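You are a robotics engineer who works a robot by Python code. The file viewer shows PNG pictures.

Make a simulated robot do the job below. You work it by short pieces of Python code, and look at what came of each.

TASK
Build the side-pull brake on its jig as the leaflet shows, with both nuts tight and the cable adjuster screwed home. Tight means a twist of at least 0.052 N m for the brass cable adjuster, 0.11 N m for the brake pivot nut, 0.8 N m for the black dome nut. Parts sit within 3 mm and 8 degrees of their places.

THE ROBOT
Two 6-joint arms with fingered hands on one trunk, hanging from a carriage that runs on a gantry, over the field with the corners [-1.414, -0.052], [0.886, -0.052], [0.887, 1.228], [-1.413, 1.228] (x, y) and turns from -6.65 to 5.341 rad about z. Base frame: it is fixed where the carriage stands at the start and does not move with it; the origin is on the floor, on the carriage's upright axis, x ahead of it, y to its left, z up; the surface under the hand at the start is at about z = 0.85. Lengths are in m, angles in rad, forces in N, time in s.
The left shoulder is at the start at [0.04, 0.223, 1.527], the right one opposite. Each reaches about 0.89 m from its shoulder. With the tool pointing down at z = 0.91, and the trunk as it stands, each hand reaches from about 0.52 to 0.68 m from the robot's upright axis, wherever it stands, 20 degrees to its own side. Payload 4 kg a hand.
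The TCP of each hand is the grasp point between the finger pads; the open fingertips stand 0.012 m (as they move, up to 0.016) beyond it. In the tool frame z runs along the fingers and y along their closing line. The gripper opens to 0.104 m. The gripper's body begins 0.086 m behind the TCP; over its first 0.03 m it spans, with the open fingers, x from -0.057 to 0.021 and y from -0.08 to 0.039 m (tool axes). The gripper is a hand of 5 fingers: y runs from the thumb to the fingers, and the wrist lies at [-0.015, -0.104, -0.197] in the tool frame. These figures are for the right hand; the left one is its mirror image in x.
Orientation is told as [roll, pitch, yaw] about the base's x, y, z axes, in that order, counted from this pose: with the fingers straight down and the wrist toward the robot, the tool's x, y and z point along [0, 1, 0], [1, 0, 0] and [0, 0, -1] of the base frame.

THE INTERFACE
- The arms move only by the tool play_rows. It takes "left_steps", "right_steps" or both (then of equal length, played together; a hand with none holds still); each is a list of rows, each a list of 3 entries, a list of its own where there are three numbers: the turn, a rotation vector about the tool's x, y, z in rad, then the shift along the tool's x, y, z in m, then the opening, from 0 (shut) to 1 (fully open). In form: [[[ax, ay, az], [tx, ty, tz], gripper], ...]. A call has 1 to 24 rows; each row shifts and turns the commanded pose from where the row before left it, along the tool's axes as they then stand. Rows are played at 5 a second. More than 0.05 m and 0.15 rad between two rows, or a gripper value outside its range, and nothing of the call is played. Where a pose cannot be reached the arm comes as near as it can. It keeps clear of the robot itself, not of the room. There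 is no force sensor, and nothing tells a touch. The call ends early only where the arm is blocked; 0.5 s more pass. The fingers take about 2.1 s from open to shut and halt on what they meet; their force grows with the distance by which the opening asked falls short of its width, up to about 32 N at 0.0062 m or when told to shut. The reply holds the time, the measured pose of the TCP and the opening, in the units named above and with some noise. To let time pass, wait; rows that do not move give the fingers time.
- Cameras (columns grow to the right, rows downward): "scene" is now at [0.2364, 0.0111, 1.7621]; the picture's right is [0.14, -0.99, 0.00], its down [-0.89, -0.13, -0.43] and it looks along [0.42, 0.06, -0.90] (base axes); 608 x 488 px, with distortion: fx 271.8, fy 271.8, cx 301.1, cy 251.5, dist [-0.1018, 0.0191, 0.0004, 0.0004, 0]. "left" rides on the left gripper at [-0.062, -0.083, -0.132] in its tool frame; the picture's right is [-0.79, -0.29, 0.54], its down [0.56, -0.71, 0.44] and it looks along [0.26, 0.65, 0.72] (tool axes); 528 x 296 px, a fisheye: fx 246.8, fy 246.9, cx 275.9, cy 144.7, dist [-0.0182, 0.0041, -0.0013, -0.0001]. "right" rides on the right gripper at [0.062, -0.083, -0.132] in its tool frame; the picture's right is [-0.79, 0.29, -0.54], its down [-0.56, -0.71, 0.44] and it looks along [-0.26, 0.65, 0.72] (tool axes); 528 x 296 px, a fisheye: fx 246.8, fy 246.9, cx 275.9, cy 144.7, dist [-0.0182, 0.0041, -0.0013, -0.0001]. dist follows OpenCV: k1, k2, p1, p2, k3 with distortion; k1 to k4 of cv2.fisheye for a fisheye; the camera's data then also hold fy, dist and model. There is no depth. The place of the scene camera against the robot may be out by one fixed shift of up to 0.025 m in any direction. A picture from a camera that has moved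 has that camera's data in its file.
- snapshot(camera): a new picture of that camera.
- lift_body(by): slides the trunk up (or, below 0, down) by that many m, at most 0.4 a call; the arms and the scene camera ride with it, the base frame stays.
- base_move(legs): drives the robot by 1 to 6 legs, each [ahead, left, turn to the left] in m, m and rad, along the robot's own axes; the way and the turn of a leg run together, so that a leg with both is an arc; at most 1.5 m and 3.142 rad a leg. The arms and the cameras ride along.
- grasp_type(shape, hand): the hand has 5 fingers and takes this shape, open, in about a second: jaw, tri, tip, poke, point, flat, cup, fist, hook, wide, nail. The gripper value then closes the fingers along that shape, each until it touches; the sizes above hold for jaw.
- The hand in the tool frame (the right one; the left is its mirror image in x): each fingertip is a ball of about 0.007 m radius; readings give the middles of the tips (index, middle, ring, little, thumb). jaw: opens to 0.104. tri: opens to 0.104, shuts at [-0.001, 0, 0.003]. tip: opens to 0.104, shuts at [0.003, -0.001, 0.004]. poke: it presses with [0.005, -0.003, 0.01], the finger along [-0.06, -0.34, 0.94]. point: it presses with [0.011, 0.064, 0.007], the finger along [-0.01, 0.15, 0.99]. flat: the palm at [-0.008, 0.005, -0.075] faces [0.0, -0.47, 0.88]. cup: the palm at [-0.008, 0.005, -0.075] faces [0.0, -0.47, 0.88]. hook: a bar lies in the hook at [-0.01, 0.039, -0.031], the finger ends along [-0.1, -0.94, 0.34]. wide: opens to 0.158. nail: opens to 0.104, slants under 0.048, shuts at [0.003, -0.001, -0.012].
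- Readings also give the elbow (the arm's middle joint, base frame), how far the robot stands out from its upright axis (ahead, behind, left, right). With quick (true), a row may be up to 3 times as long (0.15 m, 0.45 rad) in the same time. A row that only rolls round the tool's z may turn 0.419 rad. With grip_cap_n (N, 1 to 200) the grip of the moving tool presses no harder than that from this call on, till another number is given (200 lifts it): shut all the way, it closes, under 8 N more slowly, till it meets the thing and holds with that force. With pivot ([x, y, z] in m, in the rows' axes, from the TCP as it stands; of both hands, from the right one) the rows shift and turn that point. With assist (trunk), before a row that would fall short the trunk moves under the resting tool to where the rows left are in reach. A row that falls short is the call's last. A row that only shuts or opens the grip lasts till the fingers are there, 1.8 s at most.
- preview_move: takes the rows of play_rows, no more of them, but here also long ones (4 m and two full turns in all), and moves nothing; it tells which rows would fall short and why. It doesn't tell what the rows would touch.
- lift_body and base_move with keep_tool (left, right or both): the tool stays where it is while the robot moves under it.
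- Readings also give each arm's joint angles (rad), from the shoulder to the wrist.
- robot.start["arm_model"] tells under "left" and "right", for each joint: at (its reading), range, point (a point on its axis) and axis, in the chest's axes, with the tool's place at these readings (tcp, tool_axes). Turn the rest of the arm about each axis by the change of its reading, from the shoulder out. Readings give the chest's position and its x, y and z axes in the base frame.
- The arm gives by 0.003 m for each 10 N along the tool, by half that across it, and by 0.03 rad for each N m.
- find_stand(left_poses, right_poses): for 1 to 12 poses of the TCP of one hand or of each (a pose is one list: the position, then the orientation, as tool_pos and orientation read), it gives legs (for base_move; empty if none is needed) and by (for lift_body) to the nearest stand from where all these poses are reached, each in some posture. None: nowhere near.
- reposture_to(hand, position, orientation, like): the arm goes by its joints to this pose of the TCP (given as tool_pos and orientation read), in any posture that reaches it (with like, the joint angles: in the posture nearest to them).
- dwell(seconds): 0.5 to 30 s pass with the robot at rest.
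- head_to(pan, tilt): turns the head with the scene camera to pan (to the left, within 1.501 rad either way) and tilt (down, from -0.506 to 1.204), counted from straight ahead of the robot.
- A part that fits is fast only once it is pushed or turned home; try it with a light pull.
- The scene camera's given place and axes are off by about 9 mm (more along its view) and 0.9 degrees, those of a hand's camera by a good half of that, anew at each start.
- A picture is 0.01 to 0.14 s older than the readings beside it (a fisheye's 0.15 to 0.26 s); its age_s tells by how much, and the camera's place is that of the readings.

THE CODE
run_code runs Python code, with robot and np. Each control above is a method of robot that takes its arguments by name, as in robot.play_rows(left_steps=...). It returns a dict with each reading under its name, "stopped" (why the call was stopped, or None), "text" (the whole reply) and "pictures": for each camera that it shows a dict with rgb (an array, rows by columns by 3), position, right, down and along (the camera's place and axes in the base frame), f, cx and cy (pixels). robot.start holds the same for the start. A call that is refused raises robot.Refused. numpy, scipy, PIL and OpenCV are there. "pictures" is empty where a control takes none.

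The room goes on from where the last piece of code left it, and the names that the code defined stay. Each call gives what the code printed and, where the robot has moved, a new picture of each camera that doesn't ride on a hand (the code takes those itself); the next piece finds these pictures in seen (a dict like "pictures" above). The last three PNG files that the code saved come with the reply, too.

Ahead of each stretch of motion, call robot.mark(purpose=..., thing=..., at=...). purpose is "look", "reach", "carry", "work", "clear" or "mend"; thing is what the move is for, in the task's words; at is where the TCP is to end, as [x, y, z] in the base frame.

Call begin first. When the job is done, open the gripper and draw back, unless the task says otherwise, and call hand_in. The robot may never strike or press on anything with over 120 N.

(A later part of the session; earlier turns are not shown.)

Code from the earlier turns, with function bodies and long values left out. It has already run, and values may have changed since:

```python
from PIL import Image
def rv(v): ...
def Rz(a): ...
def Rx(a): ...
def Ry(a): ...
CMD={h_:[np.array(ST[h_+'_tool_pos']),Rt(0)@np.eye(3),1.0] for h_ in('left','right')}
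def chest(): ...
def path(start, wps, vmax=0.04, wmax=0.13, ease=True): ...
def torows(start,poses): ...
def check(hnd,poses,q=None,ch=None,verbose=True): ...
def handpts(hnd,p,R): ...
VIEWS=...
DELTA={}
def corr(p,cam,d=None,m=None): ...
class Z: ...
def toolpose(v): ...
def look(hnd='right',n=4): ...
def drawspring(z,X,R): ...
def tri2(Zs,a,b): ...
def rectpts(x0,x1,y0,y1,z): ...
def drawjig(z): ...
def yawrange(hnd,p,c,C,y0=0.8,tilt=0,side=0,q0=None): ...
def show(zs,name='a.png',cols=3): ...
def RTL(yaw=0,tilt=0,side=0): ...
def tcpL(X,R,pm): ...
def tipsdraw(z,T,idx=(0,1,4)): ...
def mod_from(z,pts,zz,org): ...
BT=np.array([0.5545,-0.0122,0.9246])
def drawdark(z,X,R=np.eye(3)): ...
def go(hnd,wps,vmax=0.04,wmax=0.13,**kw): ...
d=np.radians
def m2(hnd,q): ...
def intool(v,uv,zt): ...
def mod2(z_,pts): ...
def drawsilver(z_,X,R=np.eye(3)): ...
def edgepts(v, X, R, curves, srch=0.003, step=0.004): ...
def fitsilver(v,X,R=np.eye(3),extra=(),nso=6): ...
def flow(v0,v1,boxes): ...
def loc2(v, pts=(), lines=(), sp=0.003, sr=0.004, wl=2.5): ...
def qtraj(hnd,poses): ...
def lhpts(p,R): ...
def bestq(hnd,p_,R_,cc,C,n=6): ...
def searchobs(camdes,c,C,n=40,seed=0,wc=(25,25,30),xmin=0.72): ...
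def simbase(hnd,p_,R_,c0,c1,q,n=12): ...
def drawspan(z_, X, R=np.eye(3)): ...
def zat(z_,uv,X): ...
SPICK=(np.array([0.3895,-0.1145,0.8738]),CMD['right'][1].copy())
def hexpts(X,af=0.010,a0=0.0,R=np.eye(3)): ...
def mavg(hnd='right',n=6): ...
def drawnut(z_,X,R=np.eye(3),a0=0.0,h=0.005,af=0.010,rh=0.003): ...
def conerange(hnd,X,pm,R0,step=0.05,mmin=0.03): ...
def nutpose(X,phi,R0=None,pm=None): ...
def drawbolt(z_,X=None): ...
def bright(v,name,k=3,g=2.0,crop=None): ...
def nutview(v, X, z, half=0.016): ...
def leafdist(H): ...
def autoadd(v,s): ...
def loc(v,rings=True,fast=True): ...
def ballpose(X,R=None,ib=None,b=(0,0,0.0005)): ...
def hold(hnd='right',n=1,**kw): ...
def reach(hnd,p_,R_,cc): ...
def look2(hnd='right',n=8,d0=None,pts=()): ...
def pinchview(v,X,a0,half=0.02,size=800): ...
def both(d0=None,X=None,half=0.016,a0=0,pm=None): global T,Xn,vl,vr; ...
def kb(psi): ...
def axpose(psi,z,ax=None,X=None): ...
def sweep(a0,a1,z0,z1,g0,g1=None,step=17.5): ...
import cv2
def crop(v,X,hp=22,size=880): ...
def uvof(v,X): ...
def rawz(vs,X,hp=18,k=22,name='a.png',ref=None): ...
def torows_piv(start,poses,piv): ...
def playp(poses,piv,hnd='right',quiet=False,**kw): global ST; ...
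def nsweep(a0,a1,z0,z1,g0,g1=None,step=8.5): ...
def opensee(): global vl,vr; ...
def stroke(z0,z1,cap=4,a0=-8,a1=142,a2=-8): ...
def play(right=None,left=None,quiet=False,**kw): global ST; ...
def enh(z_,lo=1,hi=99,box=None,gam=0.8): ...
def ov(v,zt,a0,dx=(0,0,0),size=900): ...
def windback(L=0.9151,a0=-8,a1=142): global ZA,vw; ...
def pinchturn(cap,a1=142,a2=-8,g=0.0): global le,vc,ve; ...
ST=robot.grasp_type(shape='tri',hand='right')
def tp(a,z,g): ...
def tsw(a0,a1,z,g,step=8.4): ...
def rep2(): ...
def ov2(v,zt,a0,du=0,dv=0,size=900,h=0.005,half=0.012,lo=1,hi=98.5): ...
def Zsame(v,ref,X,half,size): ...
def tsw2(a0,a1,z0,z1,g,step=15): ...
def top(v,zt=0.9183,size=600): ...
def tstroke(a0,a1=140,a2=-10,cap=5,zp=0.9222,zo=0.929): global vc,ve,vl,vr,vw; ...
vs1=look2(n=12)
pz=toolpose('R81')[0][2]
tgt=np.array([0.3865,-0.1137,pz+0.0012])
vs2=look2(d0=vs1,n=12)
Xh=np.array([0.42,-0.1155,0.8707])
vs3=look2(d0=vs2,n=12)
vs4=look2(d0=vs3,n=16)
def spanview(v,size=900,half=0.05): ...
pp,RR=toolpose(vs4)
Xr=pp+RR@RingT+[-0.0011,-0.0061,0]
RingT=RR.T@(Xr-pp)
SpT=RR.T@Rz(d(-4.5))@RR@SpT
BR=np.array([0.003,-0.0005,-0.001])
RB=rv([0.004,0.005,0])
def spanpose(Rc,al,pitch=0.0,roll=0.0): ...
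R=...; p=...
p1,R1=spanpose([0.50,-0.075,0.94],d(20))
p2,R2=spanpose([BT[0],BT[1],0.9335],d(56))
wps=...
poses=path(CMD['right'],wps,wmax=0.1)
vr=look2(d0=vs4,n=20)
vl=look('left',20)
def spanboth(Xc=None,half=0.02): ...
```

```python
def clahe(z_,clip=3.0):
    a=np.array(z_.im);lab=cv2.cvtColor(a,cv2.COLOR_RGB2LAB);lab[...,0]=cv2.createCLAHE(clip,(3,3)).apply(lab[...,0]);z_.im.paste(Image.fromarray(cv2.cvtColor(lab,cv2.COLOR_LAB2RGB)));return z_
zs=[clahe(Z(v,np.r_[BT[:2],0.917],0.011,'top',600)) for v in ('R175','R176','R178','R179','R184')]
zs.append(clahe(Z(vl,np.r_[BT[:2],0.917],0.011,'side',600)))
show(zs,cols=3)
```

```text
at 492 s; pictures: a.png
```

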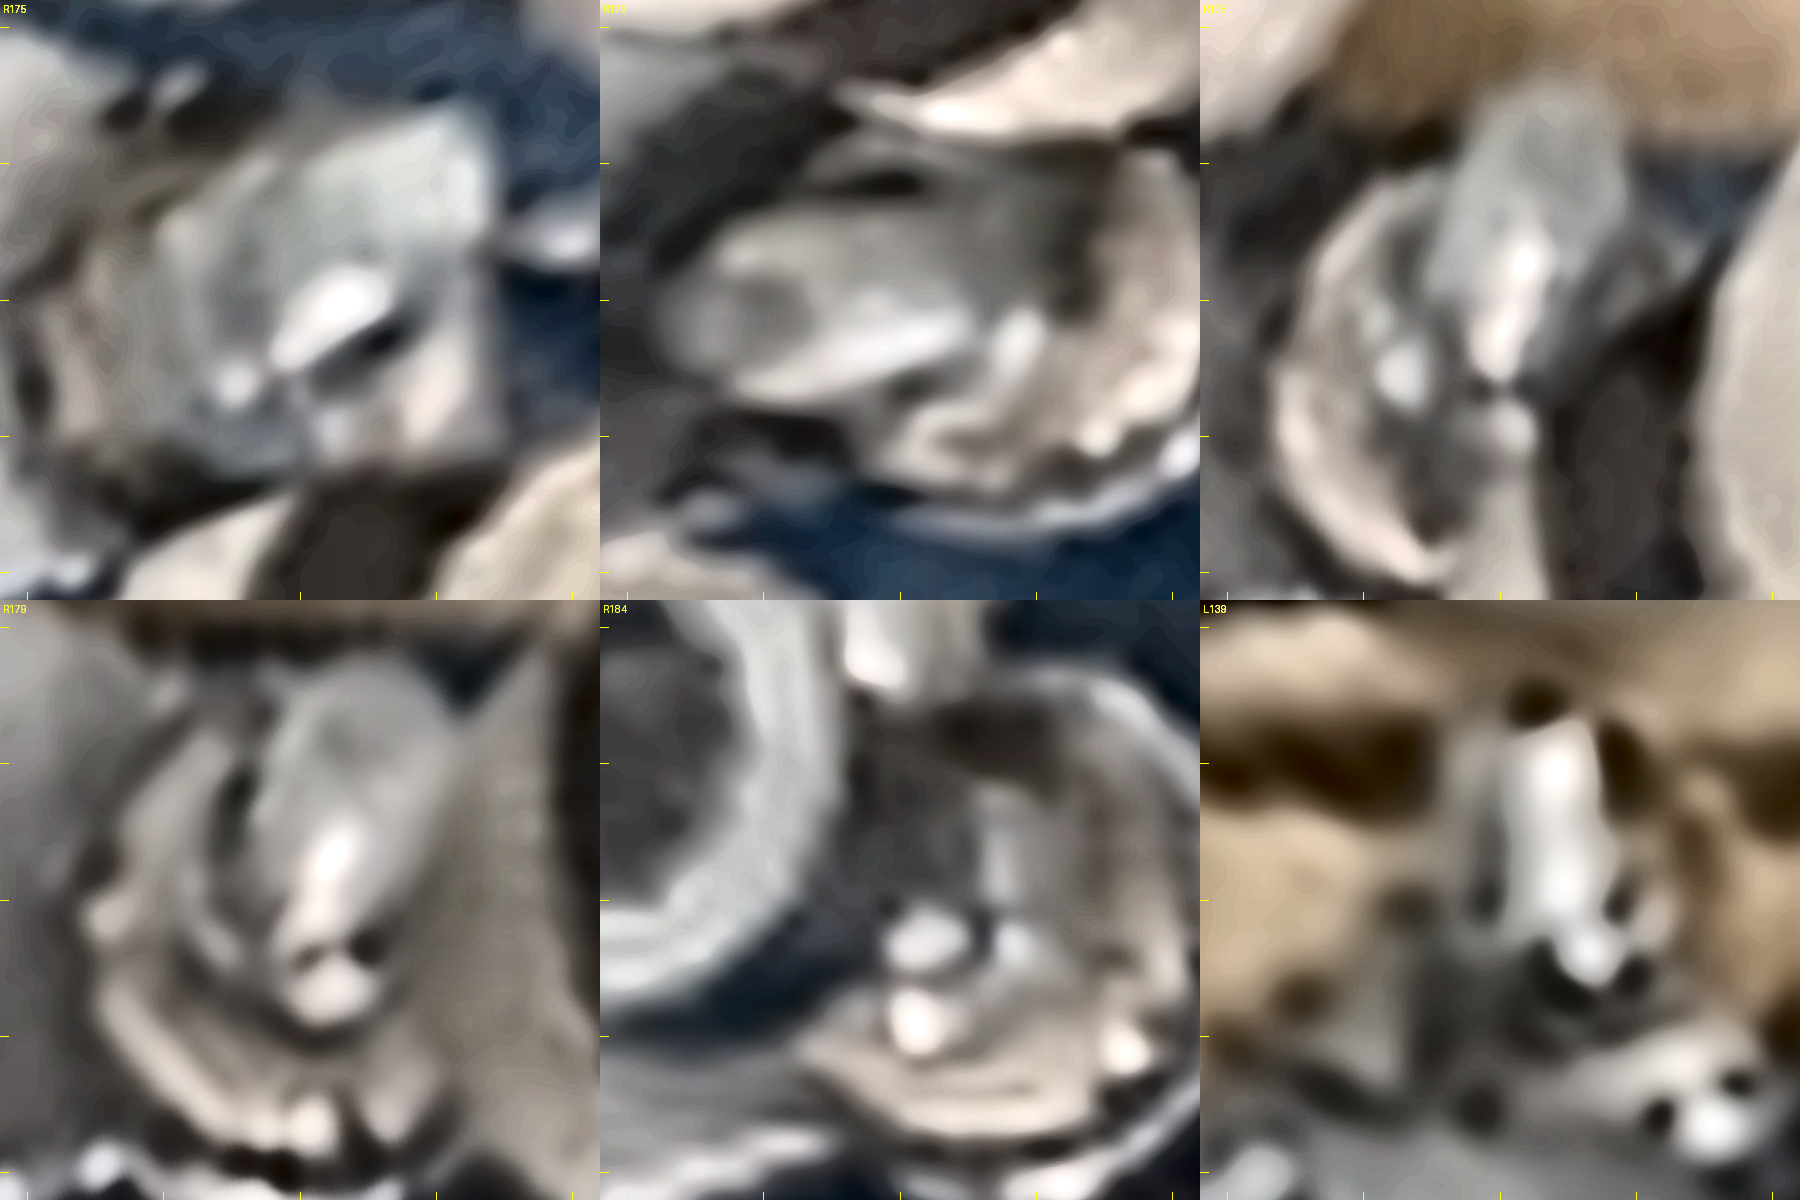

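```python
robot.mark(purpose='work',thing='brake pivot nut',at=[0.531,-0.072,0.923])
RC=np.array([BT[0]+0.0002,BT[1]-0.0016,0.9335]);AL=71.5
def sp(dz=0,al=None,g=0.04,dxy=(0,0)):
    return spanpose(RC+[dxy[0],dxy[1],dz],d(AL if al is None else al))+(g,)
play(right=[sp(0,61),sp(-0.001,66.5),sp(-0.003),sp(-0.006),sp(-0.009),sp(-0.0105),sp(-0.0105),sp(-0.0105)]);RC[2]-=0.0105
vr=look2(d0=vr,n=20);vl=look('left',20);spanboth(BT-[0,0,0.004],0.016)
show([clahe(Z(vr,np.r_[BT[:2],z],0.012,'top',800),1.5) for z in (0.917,0.9258)],name='b.png',cols=2)
```

```text
right t 493.9 cmd [ 0.5306 -0.0737  0.9292] meas-cmd mm [ 4.5 -1.3 -1.2] rot mrad [-8. -2. -5.] w 0.0082 chest z 1.5494 stopped None
R185 ['scr_br', 'scr_fr'] delta [ 0.6 -0.1  0.3 -0.2  1.4 -0.6] tool-cmd [ 3.6  0.5 -1.4] [-5.  -2.3 -6.2]
ring [ 0.5557 -0.0129  0.9224] al 71.1 up [0.003 0.001 1.   ]
at 494 s; pictures: scene, a.png, b.png
```

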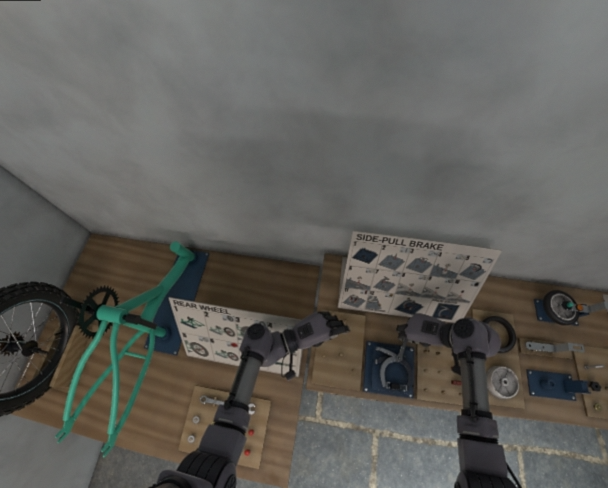

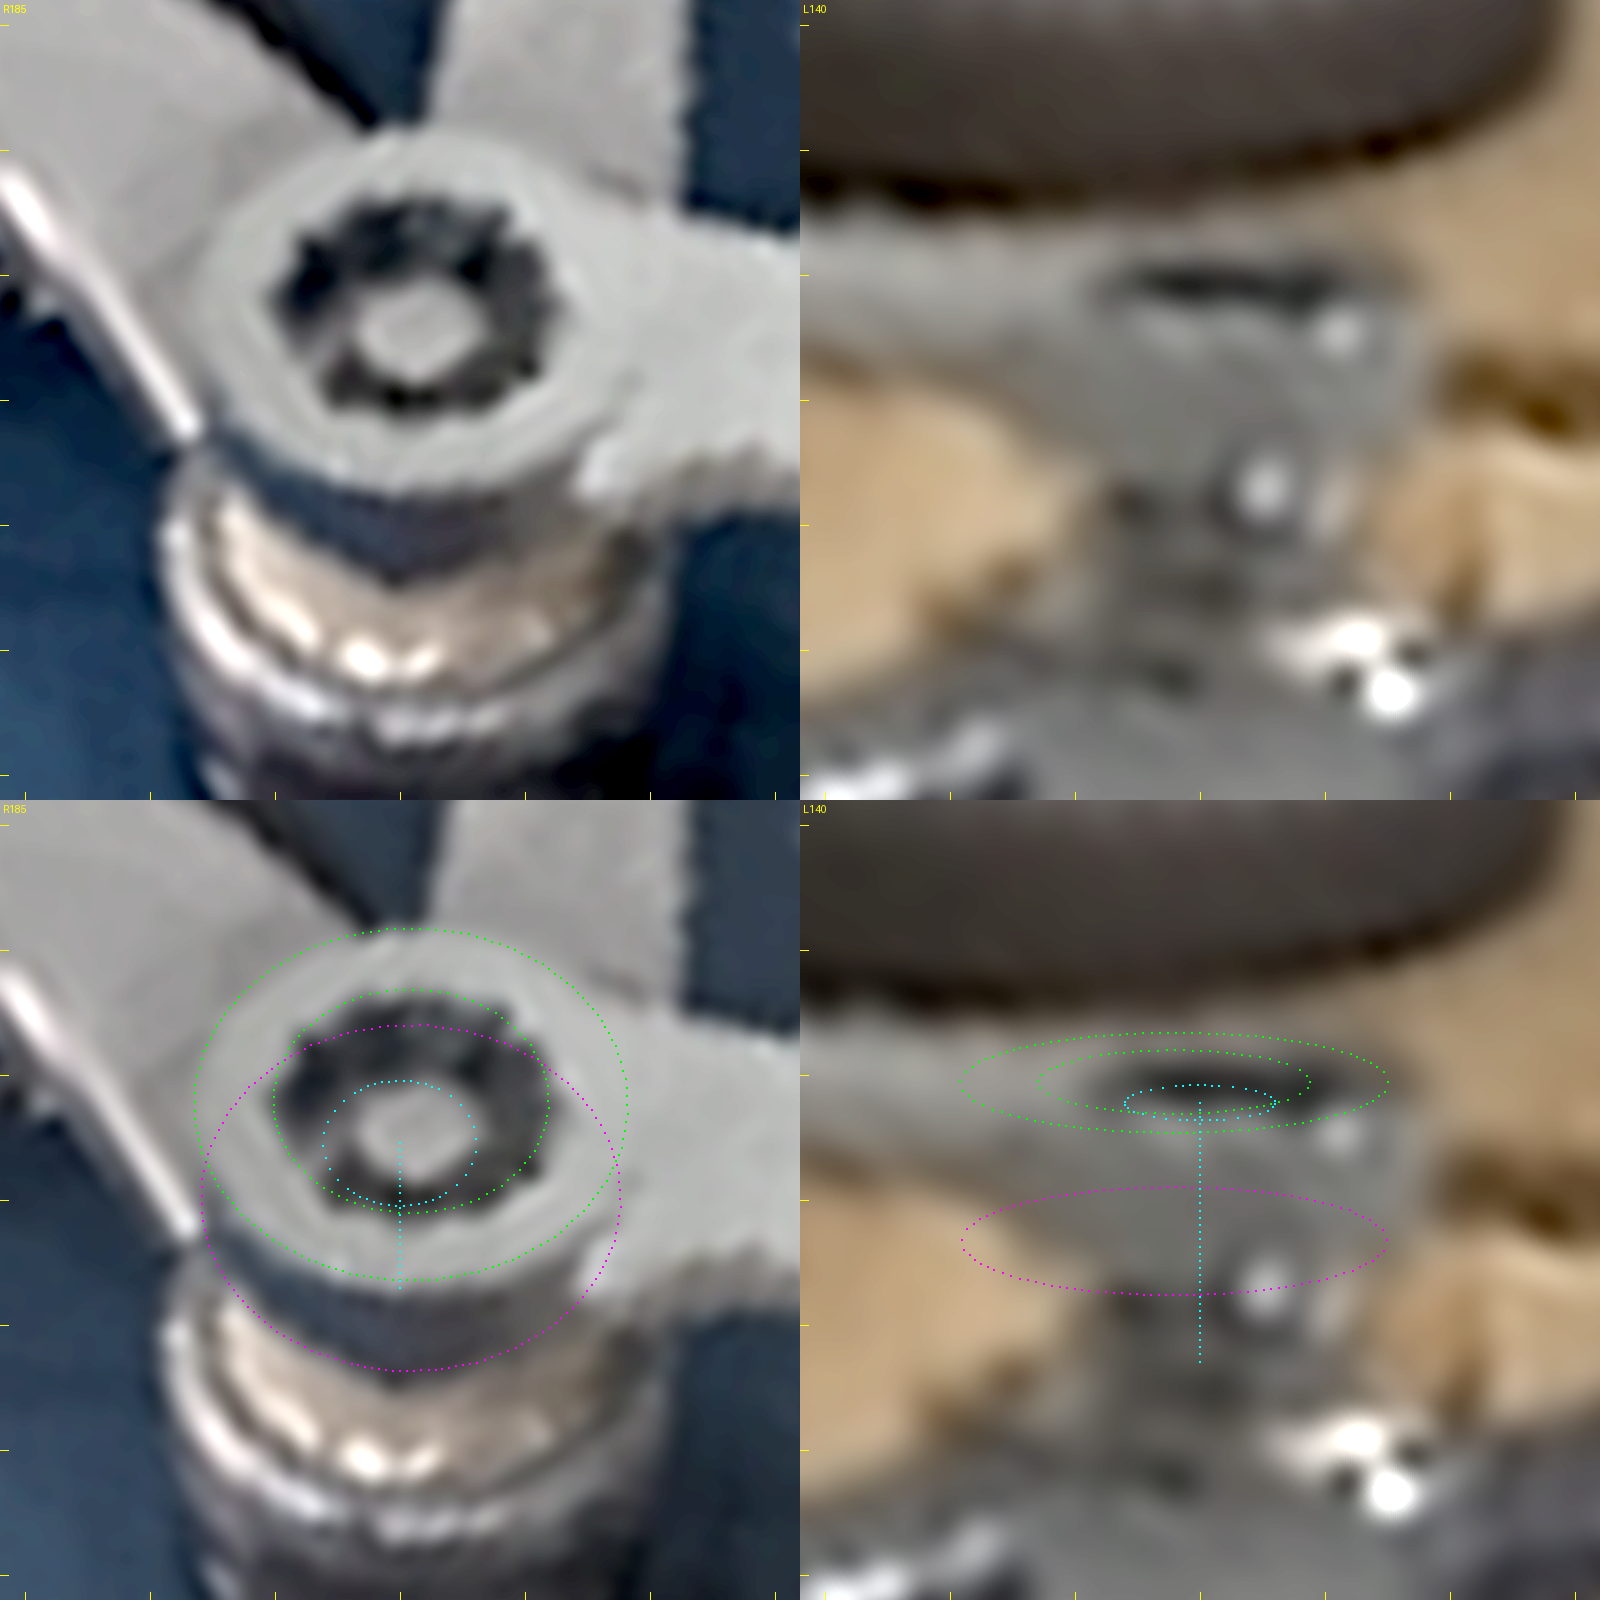

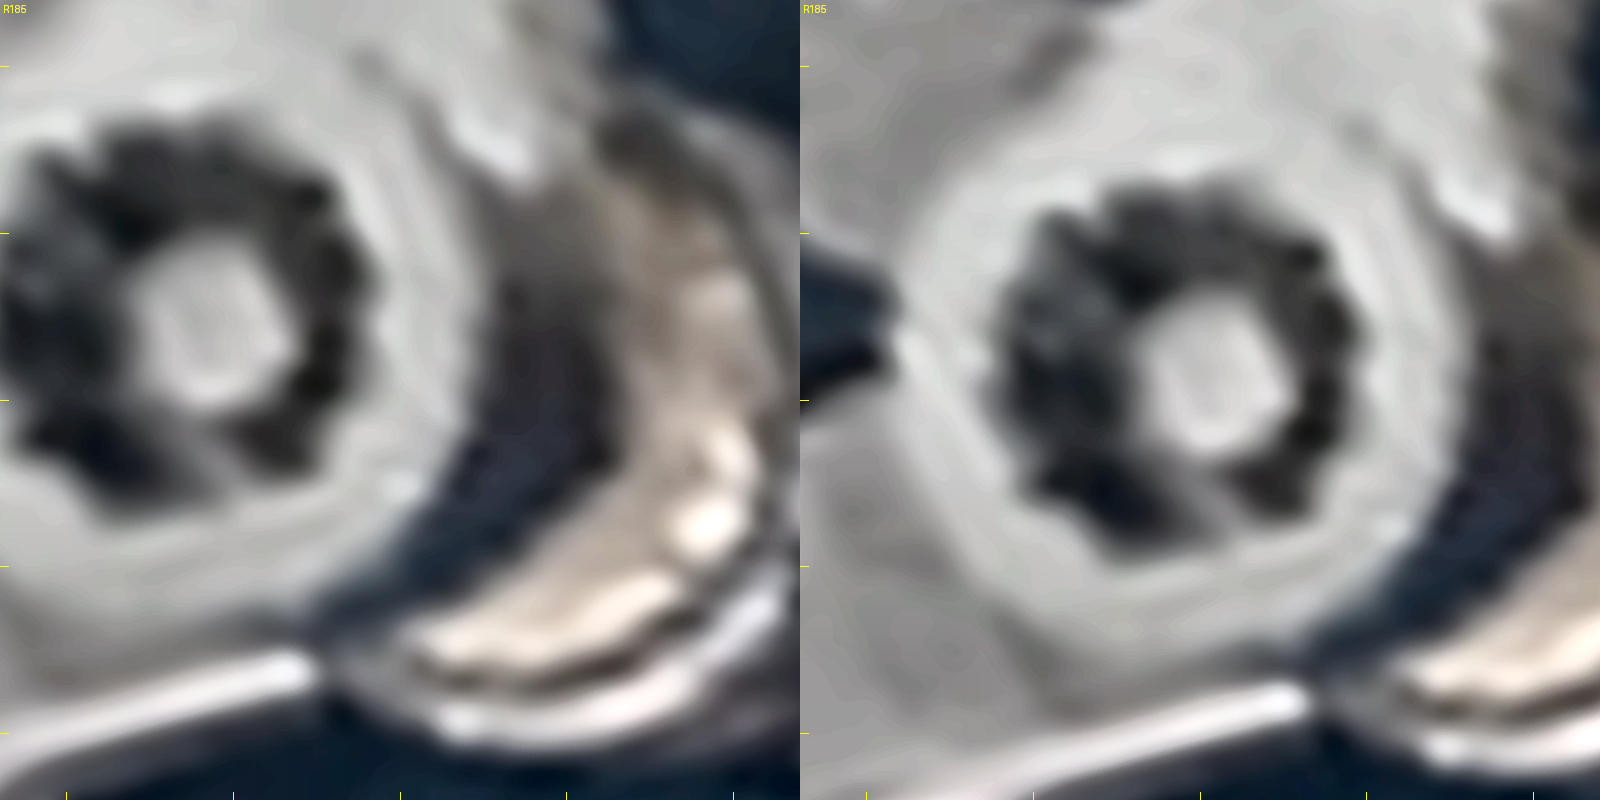

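```python
AL=70.2
play(right=[sp(-0.0015),sp(-0.003),sp(-0.0045),sp(-0.006),sp(-0.006),sp(-0.006)]);RC[2]-=0.006
vr=look2(d0=vr,n=20);vl=look('left',20);spanboth(BT-[0,0,0.004],0.016)
```

```text
right t 495.2 cmd [ 0.5293 -0.0732  0.9232] meas-cmd mm [ 4.7 -0.4 -0.7] rot mrad [-5. -1. -1.] w 0.0082 chest z 1.5494 stopped None
R186 ['scr_br', 'scr_fr'] delta [ 0.8 -0.5  0.3  0.8  1.7 -1. ] tool-cmd [ 3.   0.2 -1.1] [-5.  -4.   0.2]
ring [ 0.5547 -0.0131  0.9169] al 70.2 up [0.001 0.001 1.   ]
at 495 s; pictures: scene, a.png
```

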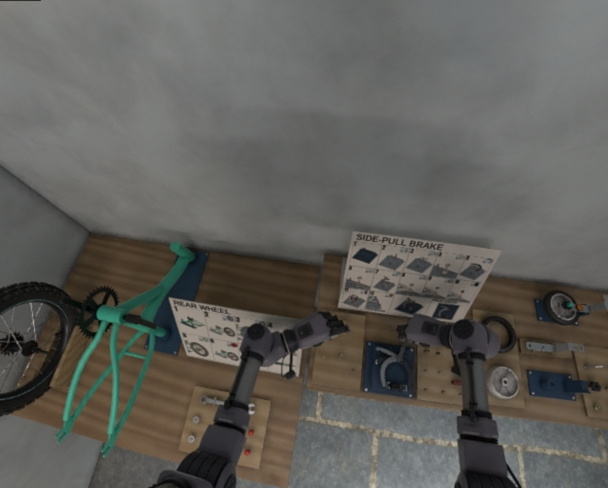

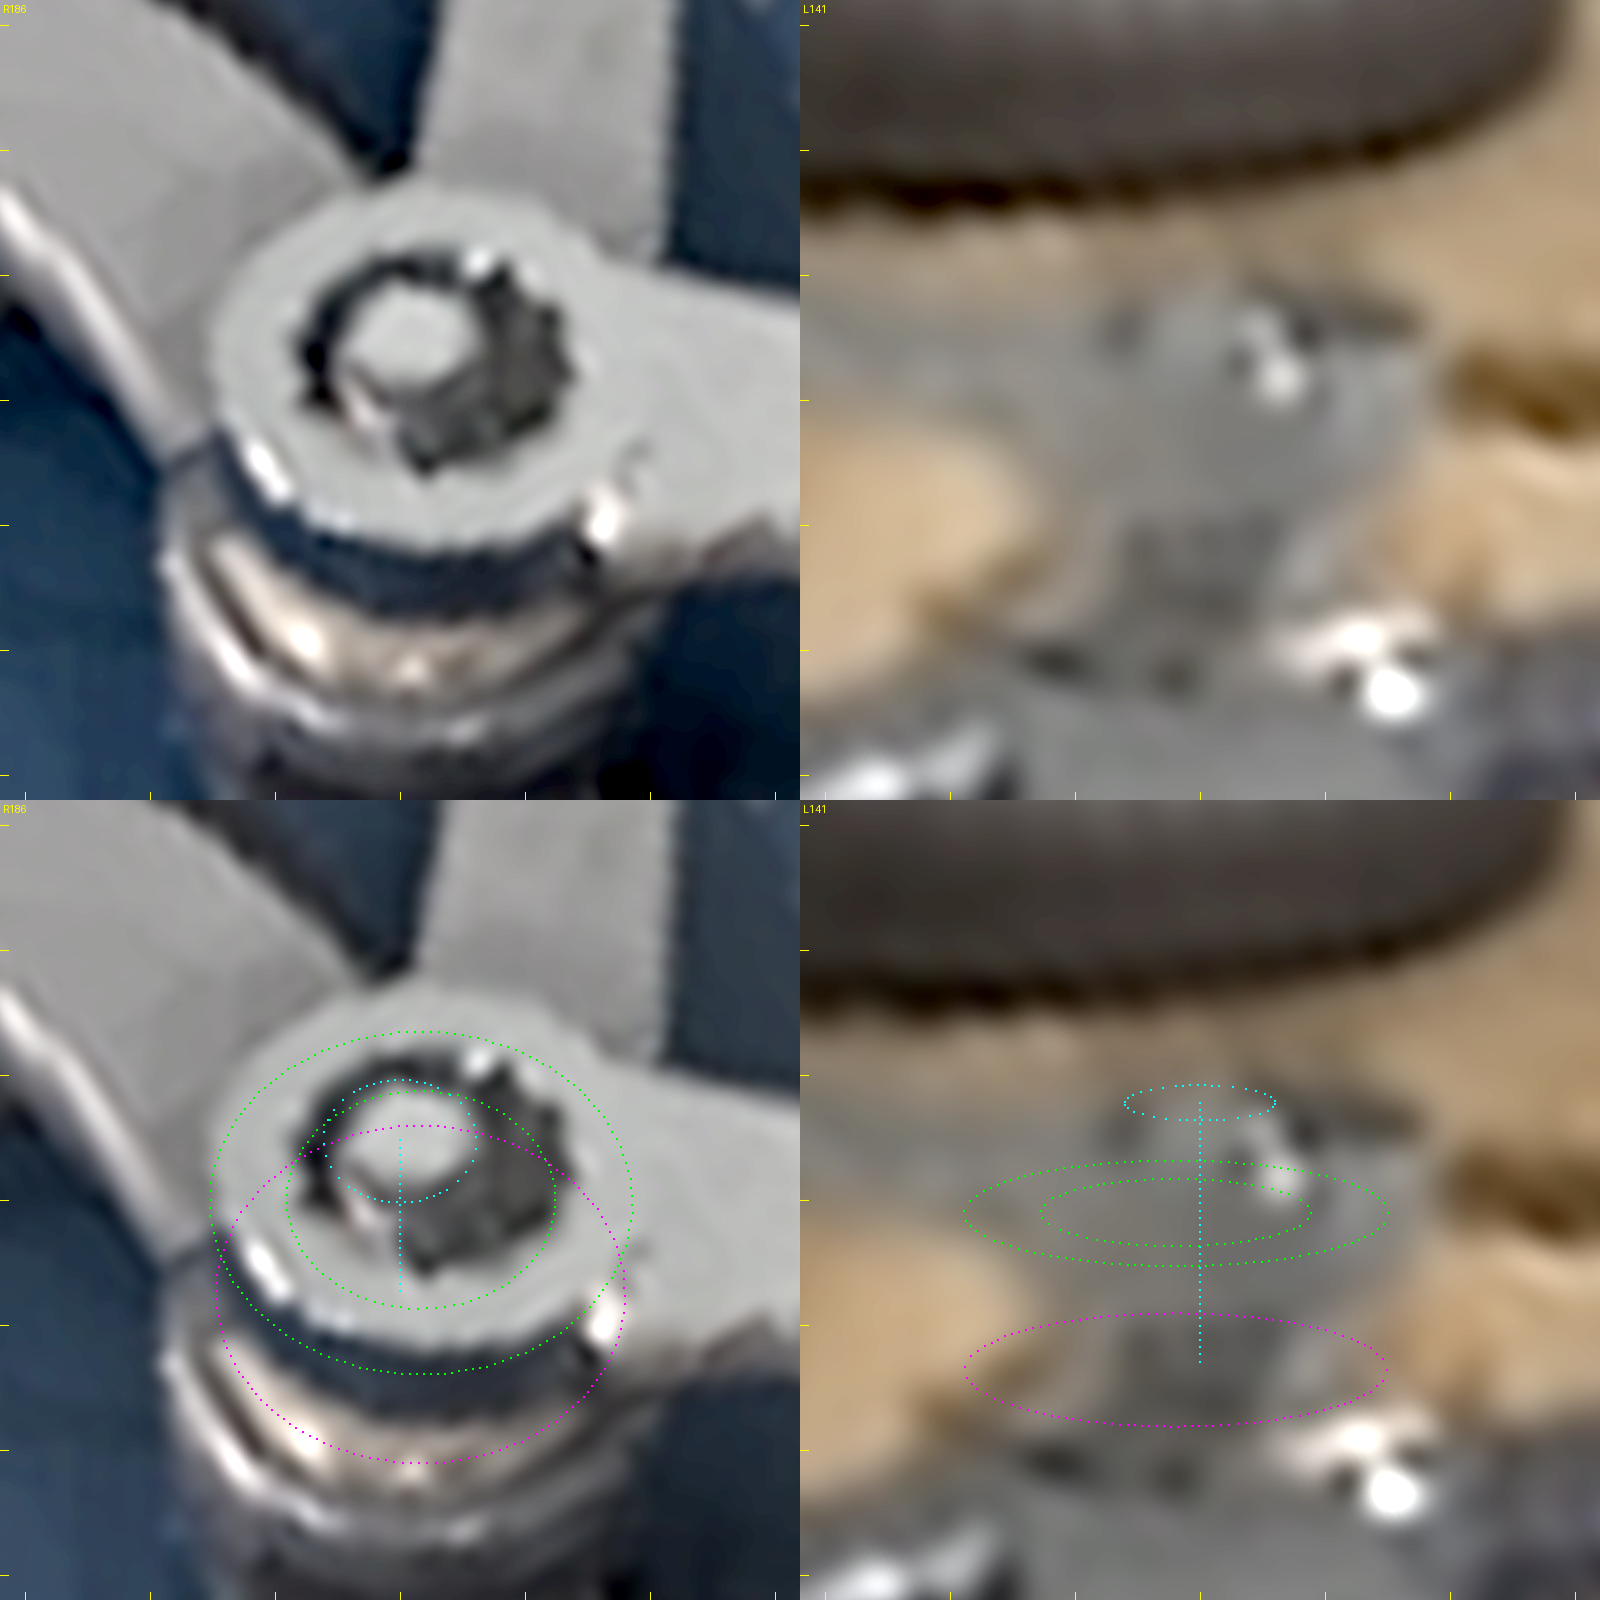

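```python
RC[:2]+=[0.0008,0.0007]
play(right=[sp(0),sp(0),sp(0)])
vr=look2(d0=vr,n=20);vl=look('left',20);spanboth(BT-[0,0,0.004],0.016)
```

```text
right t 495.9 cmd [ 0.5301 -0.0725  0.9232] meas-cmd mm [ 4.3 -0.6  0.3] rot mrad [-5. -1. -1.] w 0.0082 chest z 1.5494 stopped None
R187 ['scr_br', 'scr_fr'] delta [-0.   0.   0.5 -0.4  0.2 -1.9] tool-cmd [ 3.3  1.2 -1. ] [-6.7 -2.  -1.4]
ring [ 0.5559 -0.0114  0.9168] al 70.1 up [0.003 0.003 1.   ]
at 496 s; pictures: scene, a.png
```

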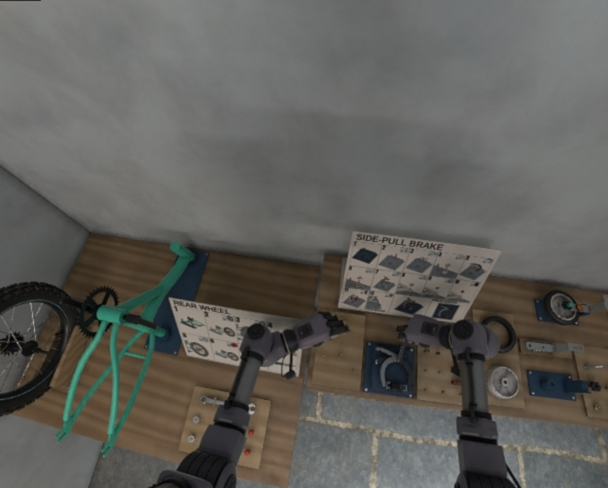

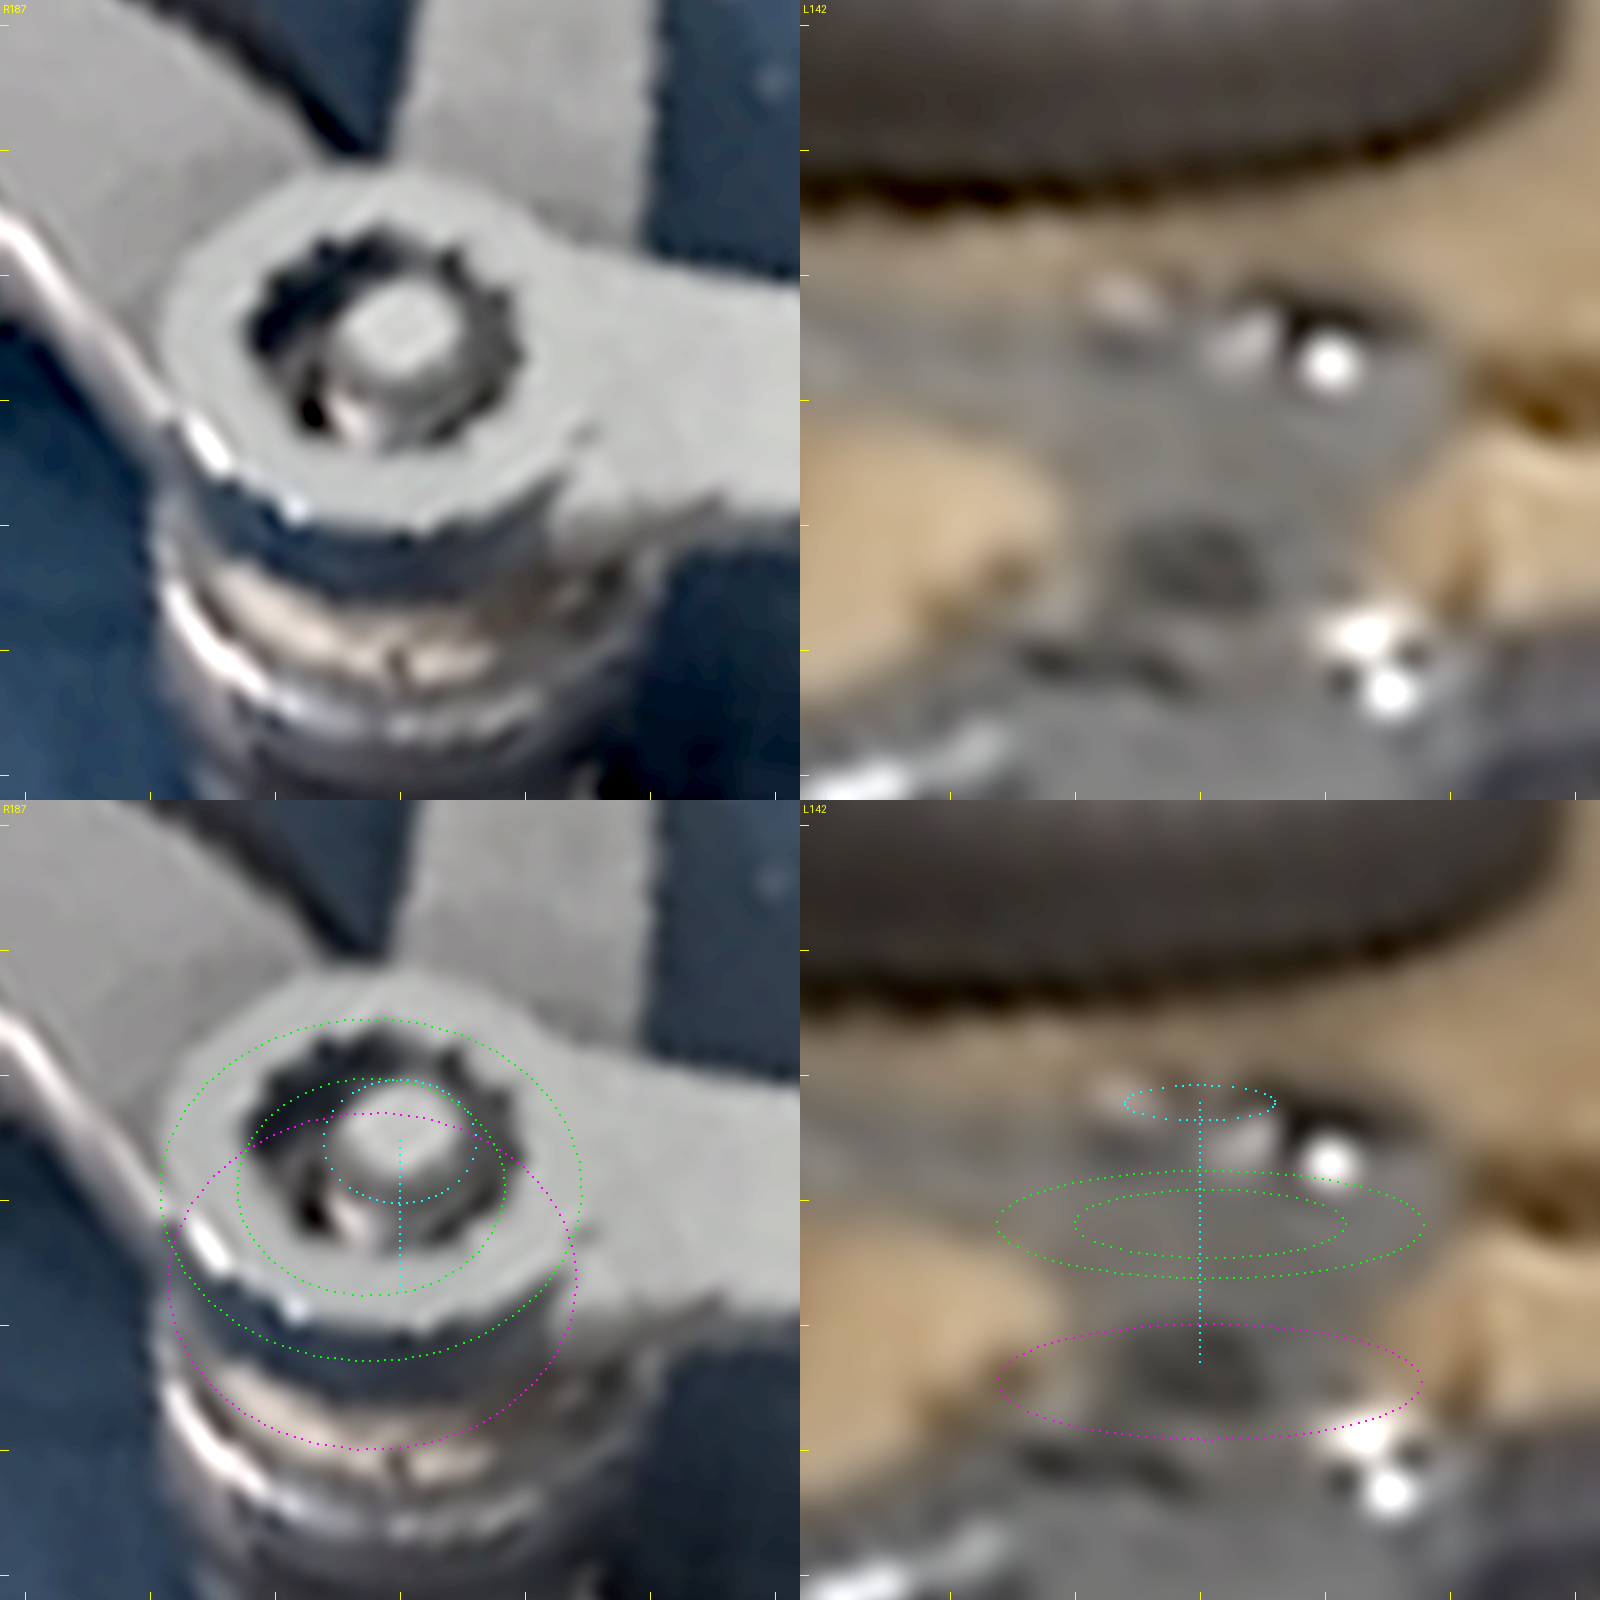

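```python
for v in ('R184','R185','L139','L141'):
    cam,p=VIEWS[v];c=corr(p,cam,DELTA[v])['position'];e=np.array(c)-BT;print(v,np.degrees(np.arctan2(e[1],e[0])).round(1),np.degrees(np.arctan2(e[2],np.hypot(*e[:2]))).round(1))
def hexov(v,a0,du,dv,zt=0.9172,h=0.004,half=0.010,size=600):
    z_=enh(Z(v,np.r_[BT[:2],0.9155],half,'side',size),0.5,99);B=np.r_[BT[:2],zt-h/2]+z_.U*du+z_.V*dv
    if a0 is not None:drawnut(z_,B,a0=d(a0),h=h)
    return z_
show([hexov('R184',None,0,0),hexov('R185',None,0,0),hexov('L139',None,0,0),hexov('R184',37,0.0005,0),hexov('R185',37,0.0008,0),hexov('L139',37,0.0011,0.0007)],cols=3)
```

```text
R184 149.9 56.6
R185 165.9 54.9
L139 15.2 13.5
L141 15.2 13.5
at 496 s; pictures: a.png
```

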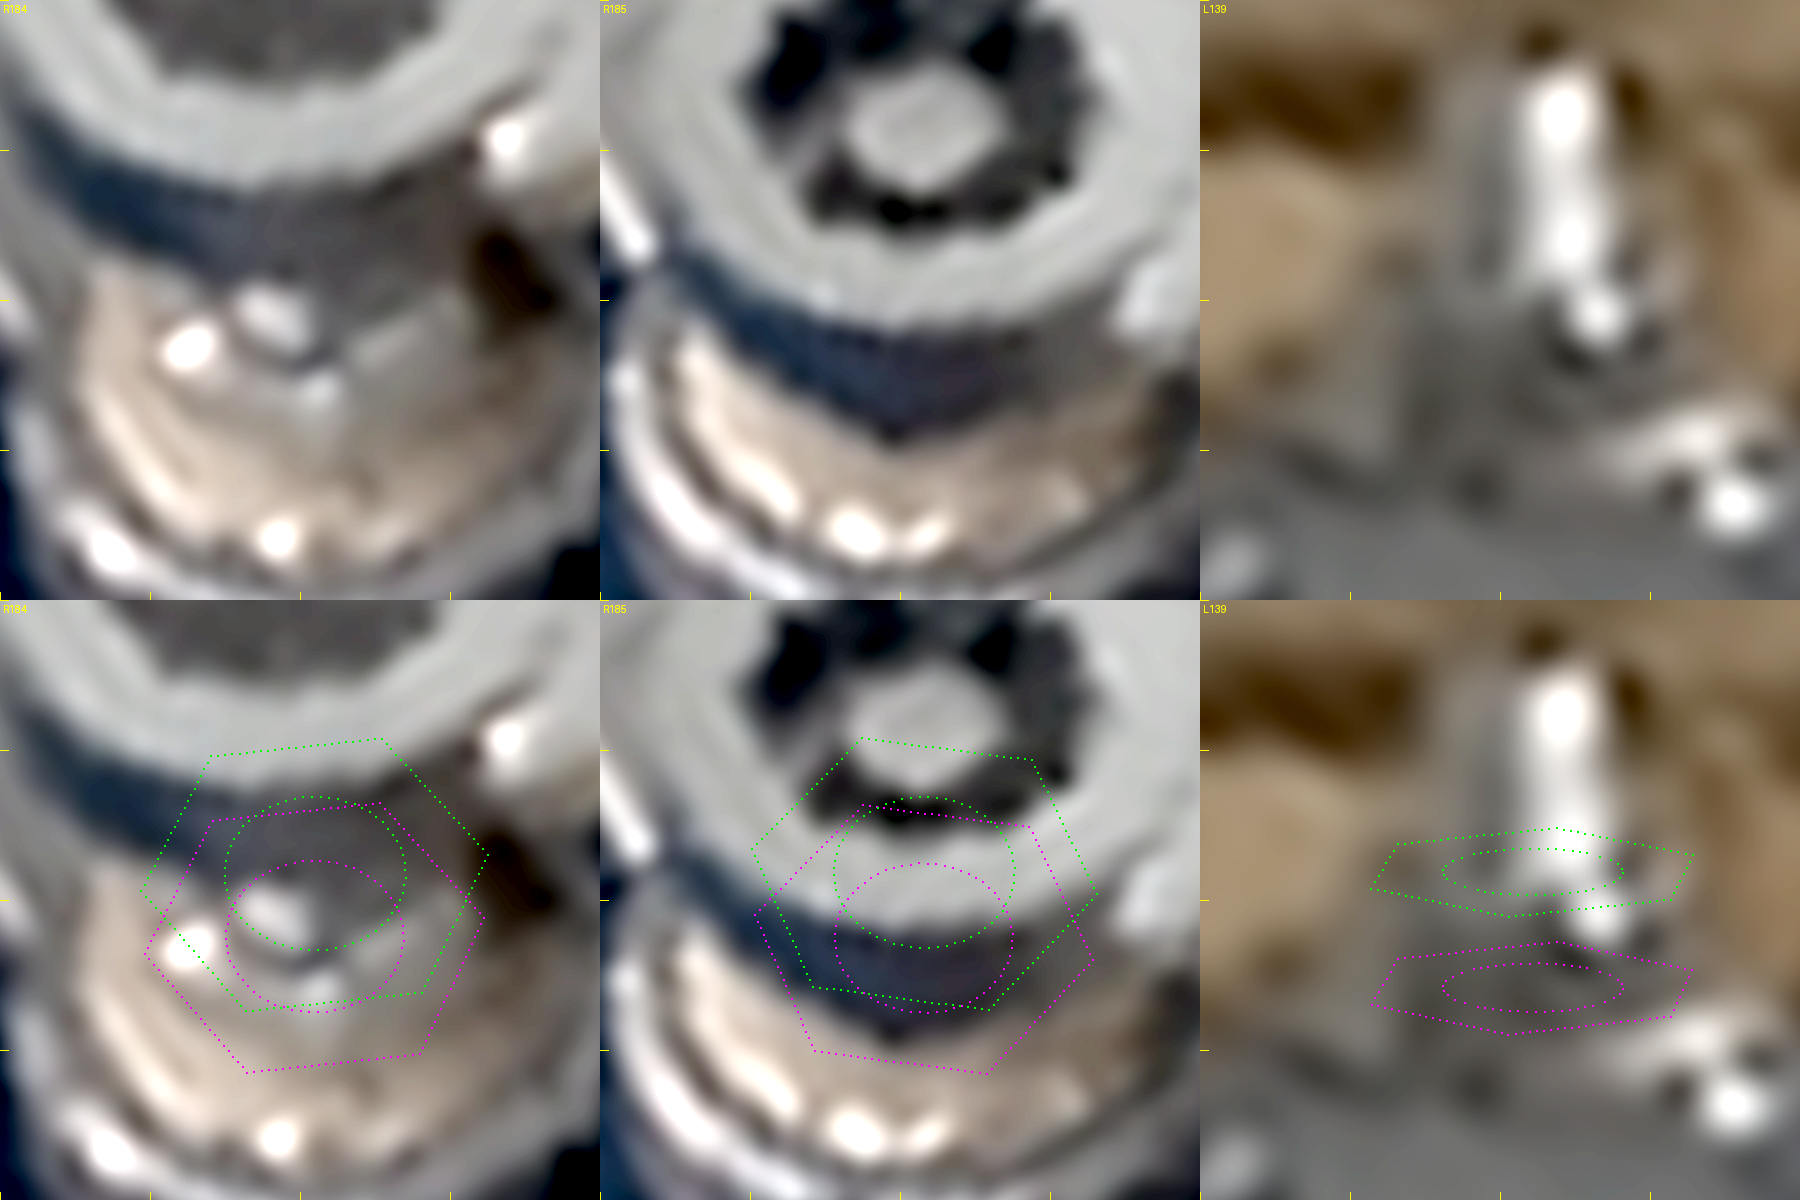

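```python
# the spanner has tipped 2.9 deg in the grip: new in-hand pose, same place of the ring
Rs_t=SpT@Ry(-d(2.9));RingT=RingT+(Rs_t-SpT)@np.array([0.066,0,0]);SpT=Rs_t;RC[2]+=0.0033
ax=np.array([np.cos(d(68)),np.sin(d(68))])
RC[:2]+=-0.0005*ax+0.0002*np.array([np.cos(d(-16)),np.sin(d(-16))])
poses=[]
wig=[-0.4,-0.7,0,0.6,0.5,-0.1,-0.7,-0.5,0.1,0.6,0.5,-0.1,-0.6,-0.4,0.1,0.3,0,0]
for i,w in enumerate(wig):
    t=(i+1)/len(wig);al=70.2-8*t;pitch=-d(2.9)*max(0,1-(i+1)/4)
    poses.append(spanpose(RC+np.r_[ax*w*0.001,-0.0022*t],d(al),pitch)+(0.04,))
print(np.round([np.r_[r[0],r[1]] for r in torows(CMD['right'],poses)][:6],4))
play(right=poses+[poses[-1]]);AL=62.2;RC[2]-=0.0022
vr=look2(d0=vr,n=20);vl=look('left',20);spanboth(BT-[0,0,0.004],0.016)
```

```text
[[ 0.001  -0.0129  0.0072 -0.0007 -0.0004 -0.0007]
 [ 0.0011 -0.0129  0.0072 -0.0002 -0.0005 -0.0007]
 [ 0.0012 -0.0129  0.0072  0.0008 -0.0004 -0.0007]
 [ 0.0013 -0.0129  0.0072  0.0007 -0.0004 -0.0007]
 [ 0.0004 -0.0003  0.0077 -0.0001 -0.0005  0.0001]
 [ 0.0004 -0.0003  0.0077 -0.0005 -0.0005  0.0001]]
right t 499.9 cmd [ 0.5221 -0.0691  0.9242] meas-cmd mm [ 4.1 -1.9  0.8] rot mrad [-2. -2.  6.] w 0.0076 chest z 1.5494 stopped None
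R188 ['scr_br', 'scr_fr'] delta [-0.   0.4  0.4 -1.1  0.2 -1.5] tool-cmd [ 3.1  0.2 -1.5] [ 0.9 -3.5  4.9]
ring [ 0.5553 -0.0127  0.9178] al 62.5 up [ 0.002 -0.005  1.   ]
at 500 s; pictures: scene, a.png
```

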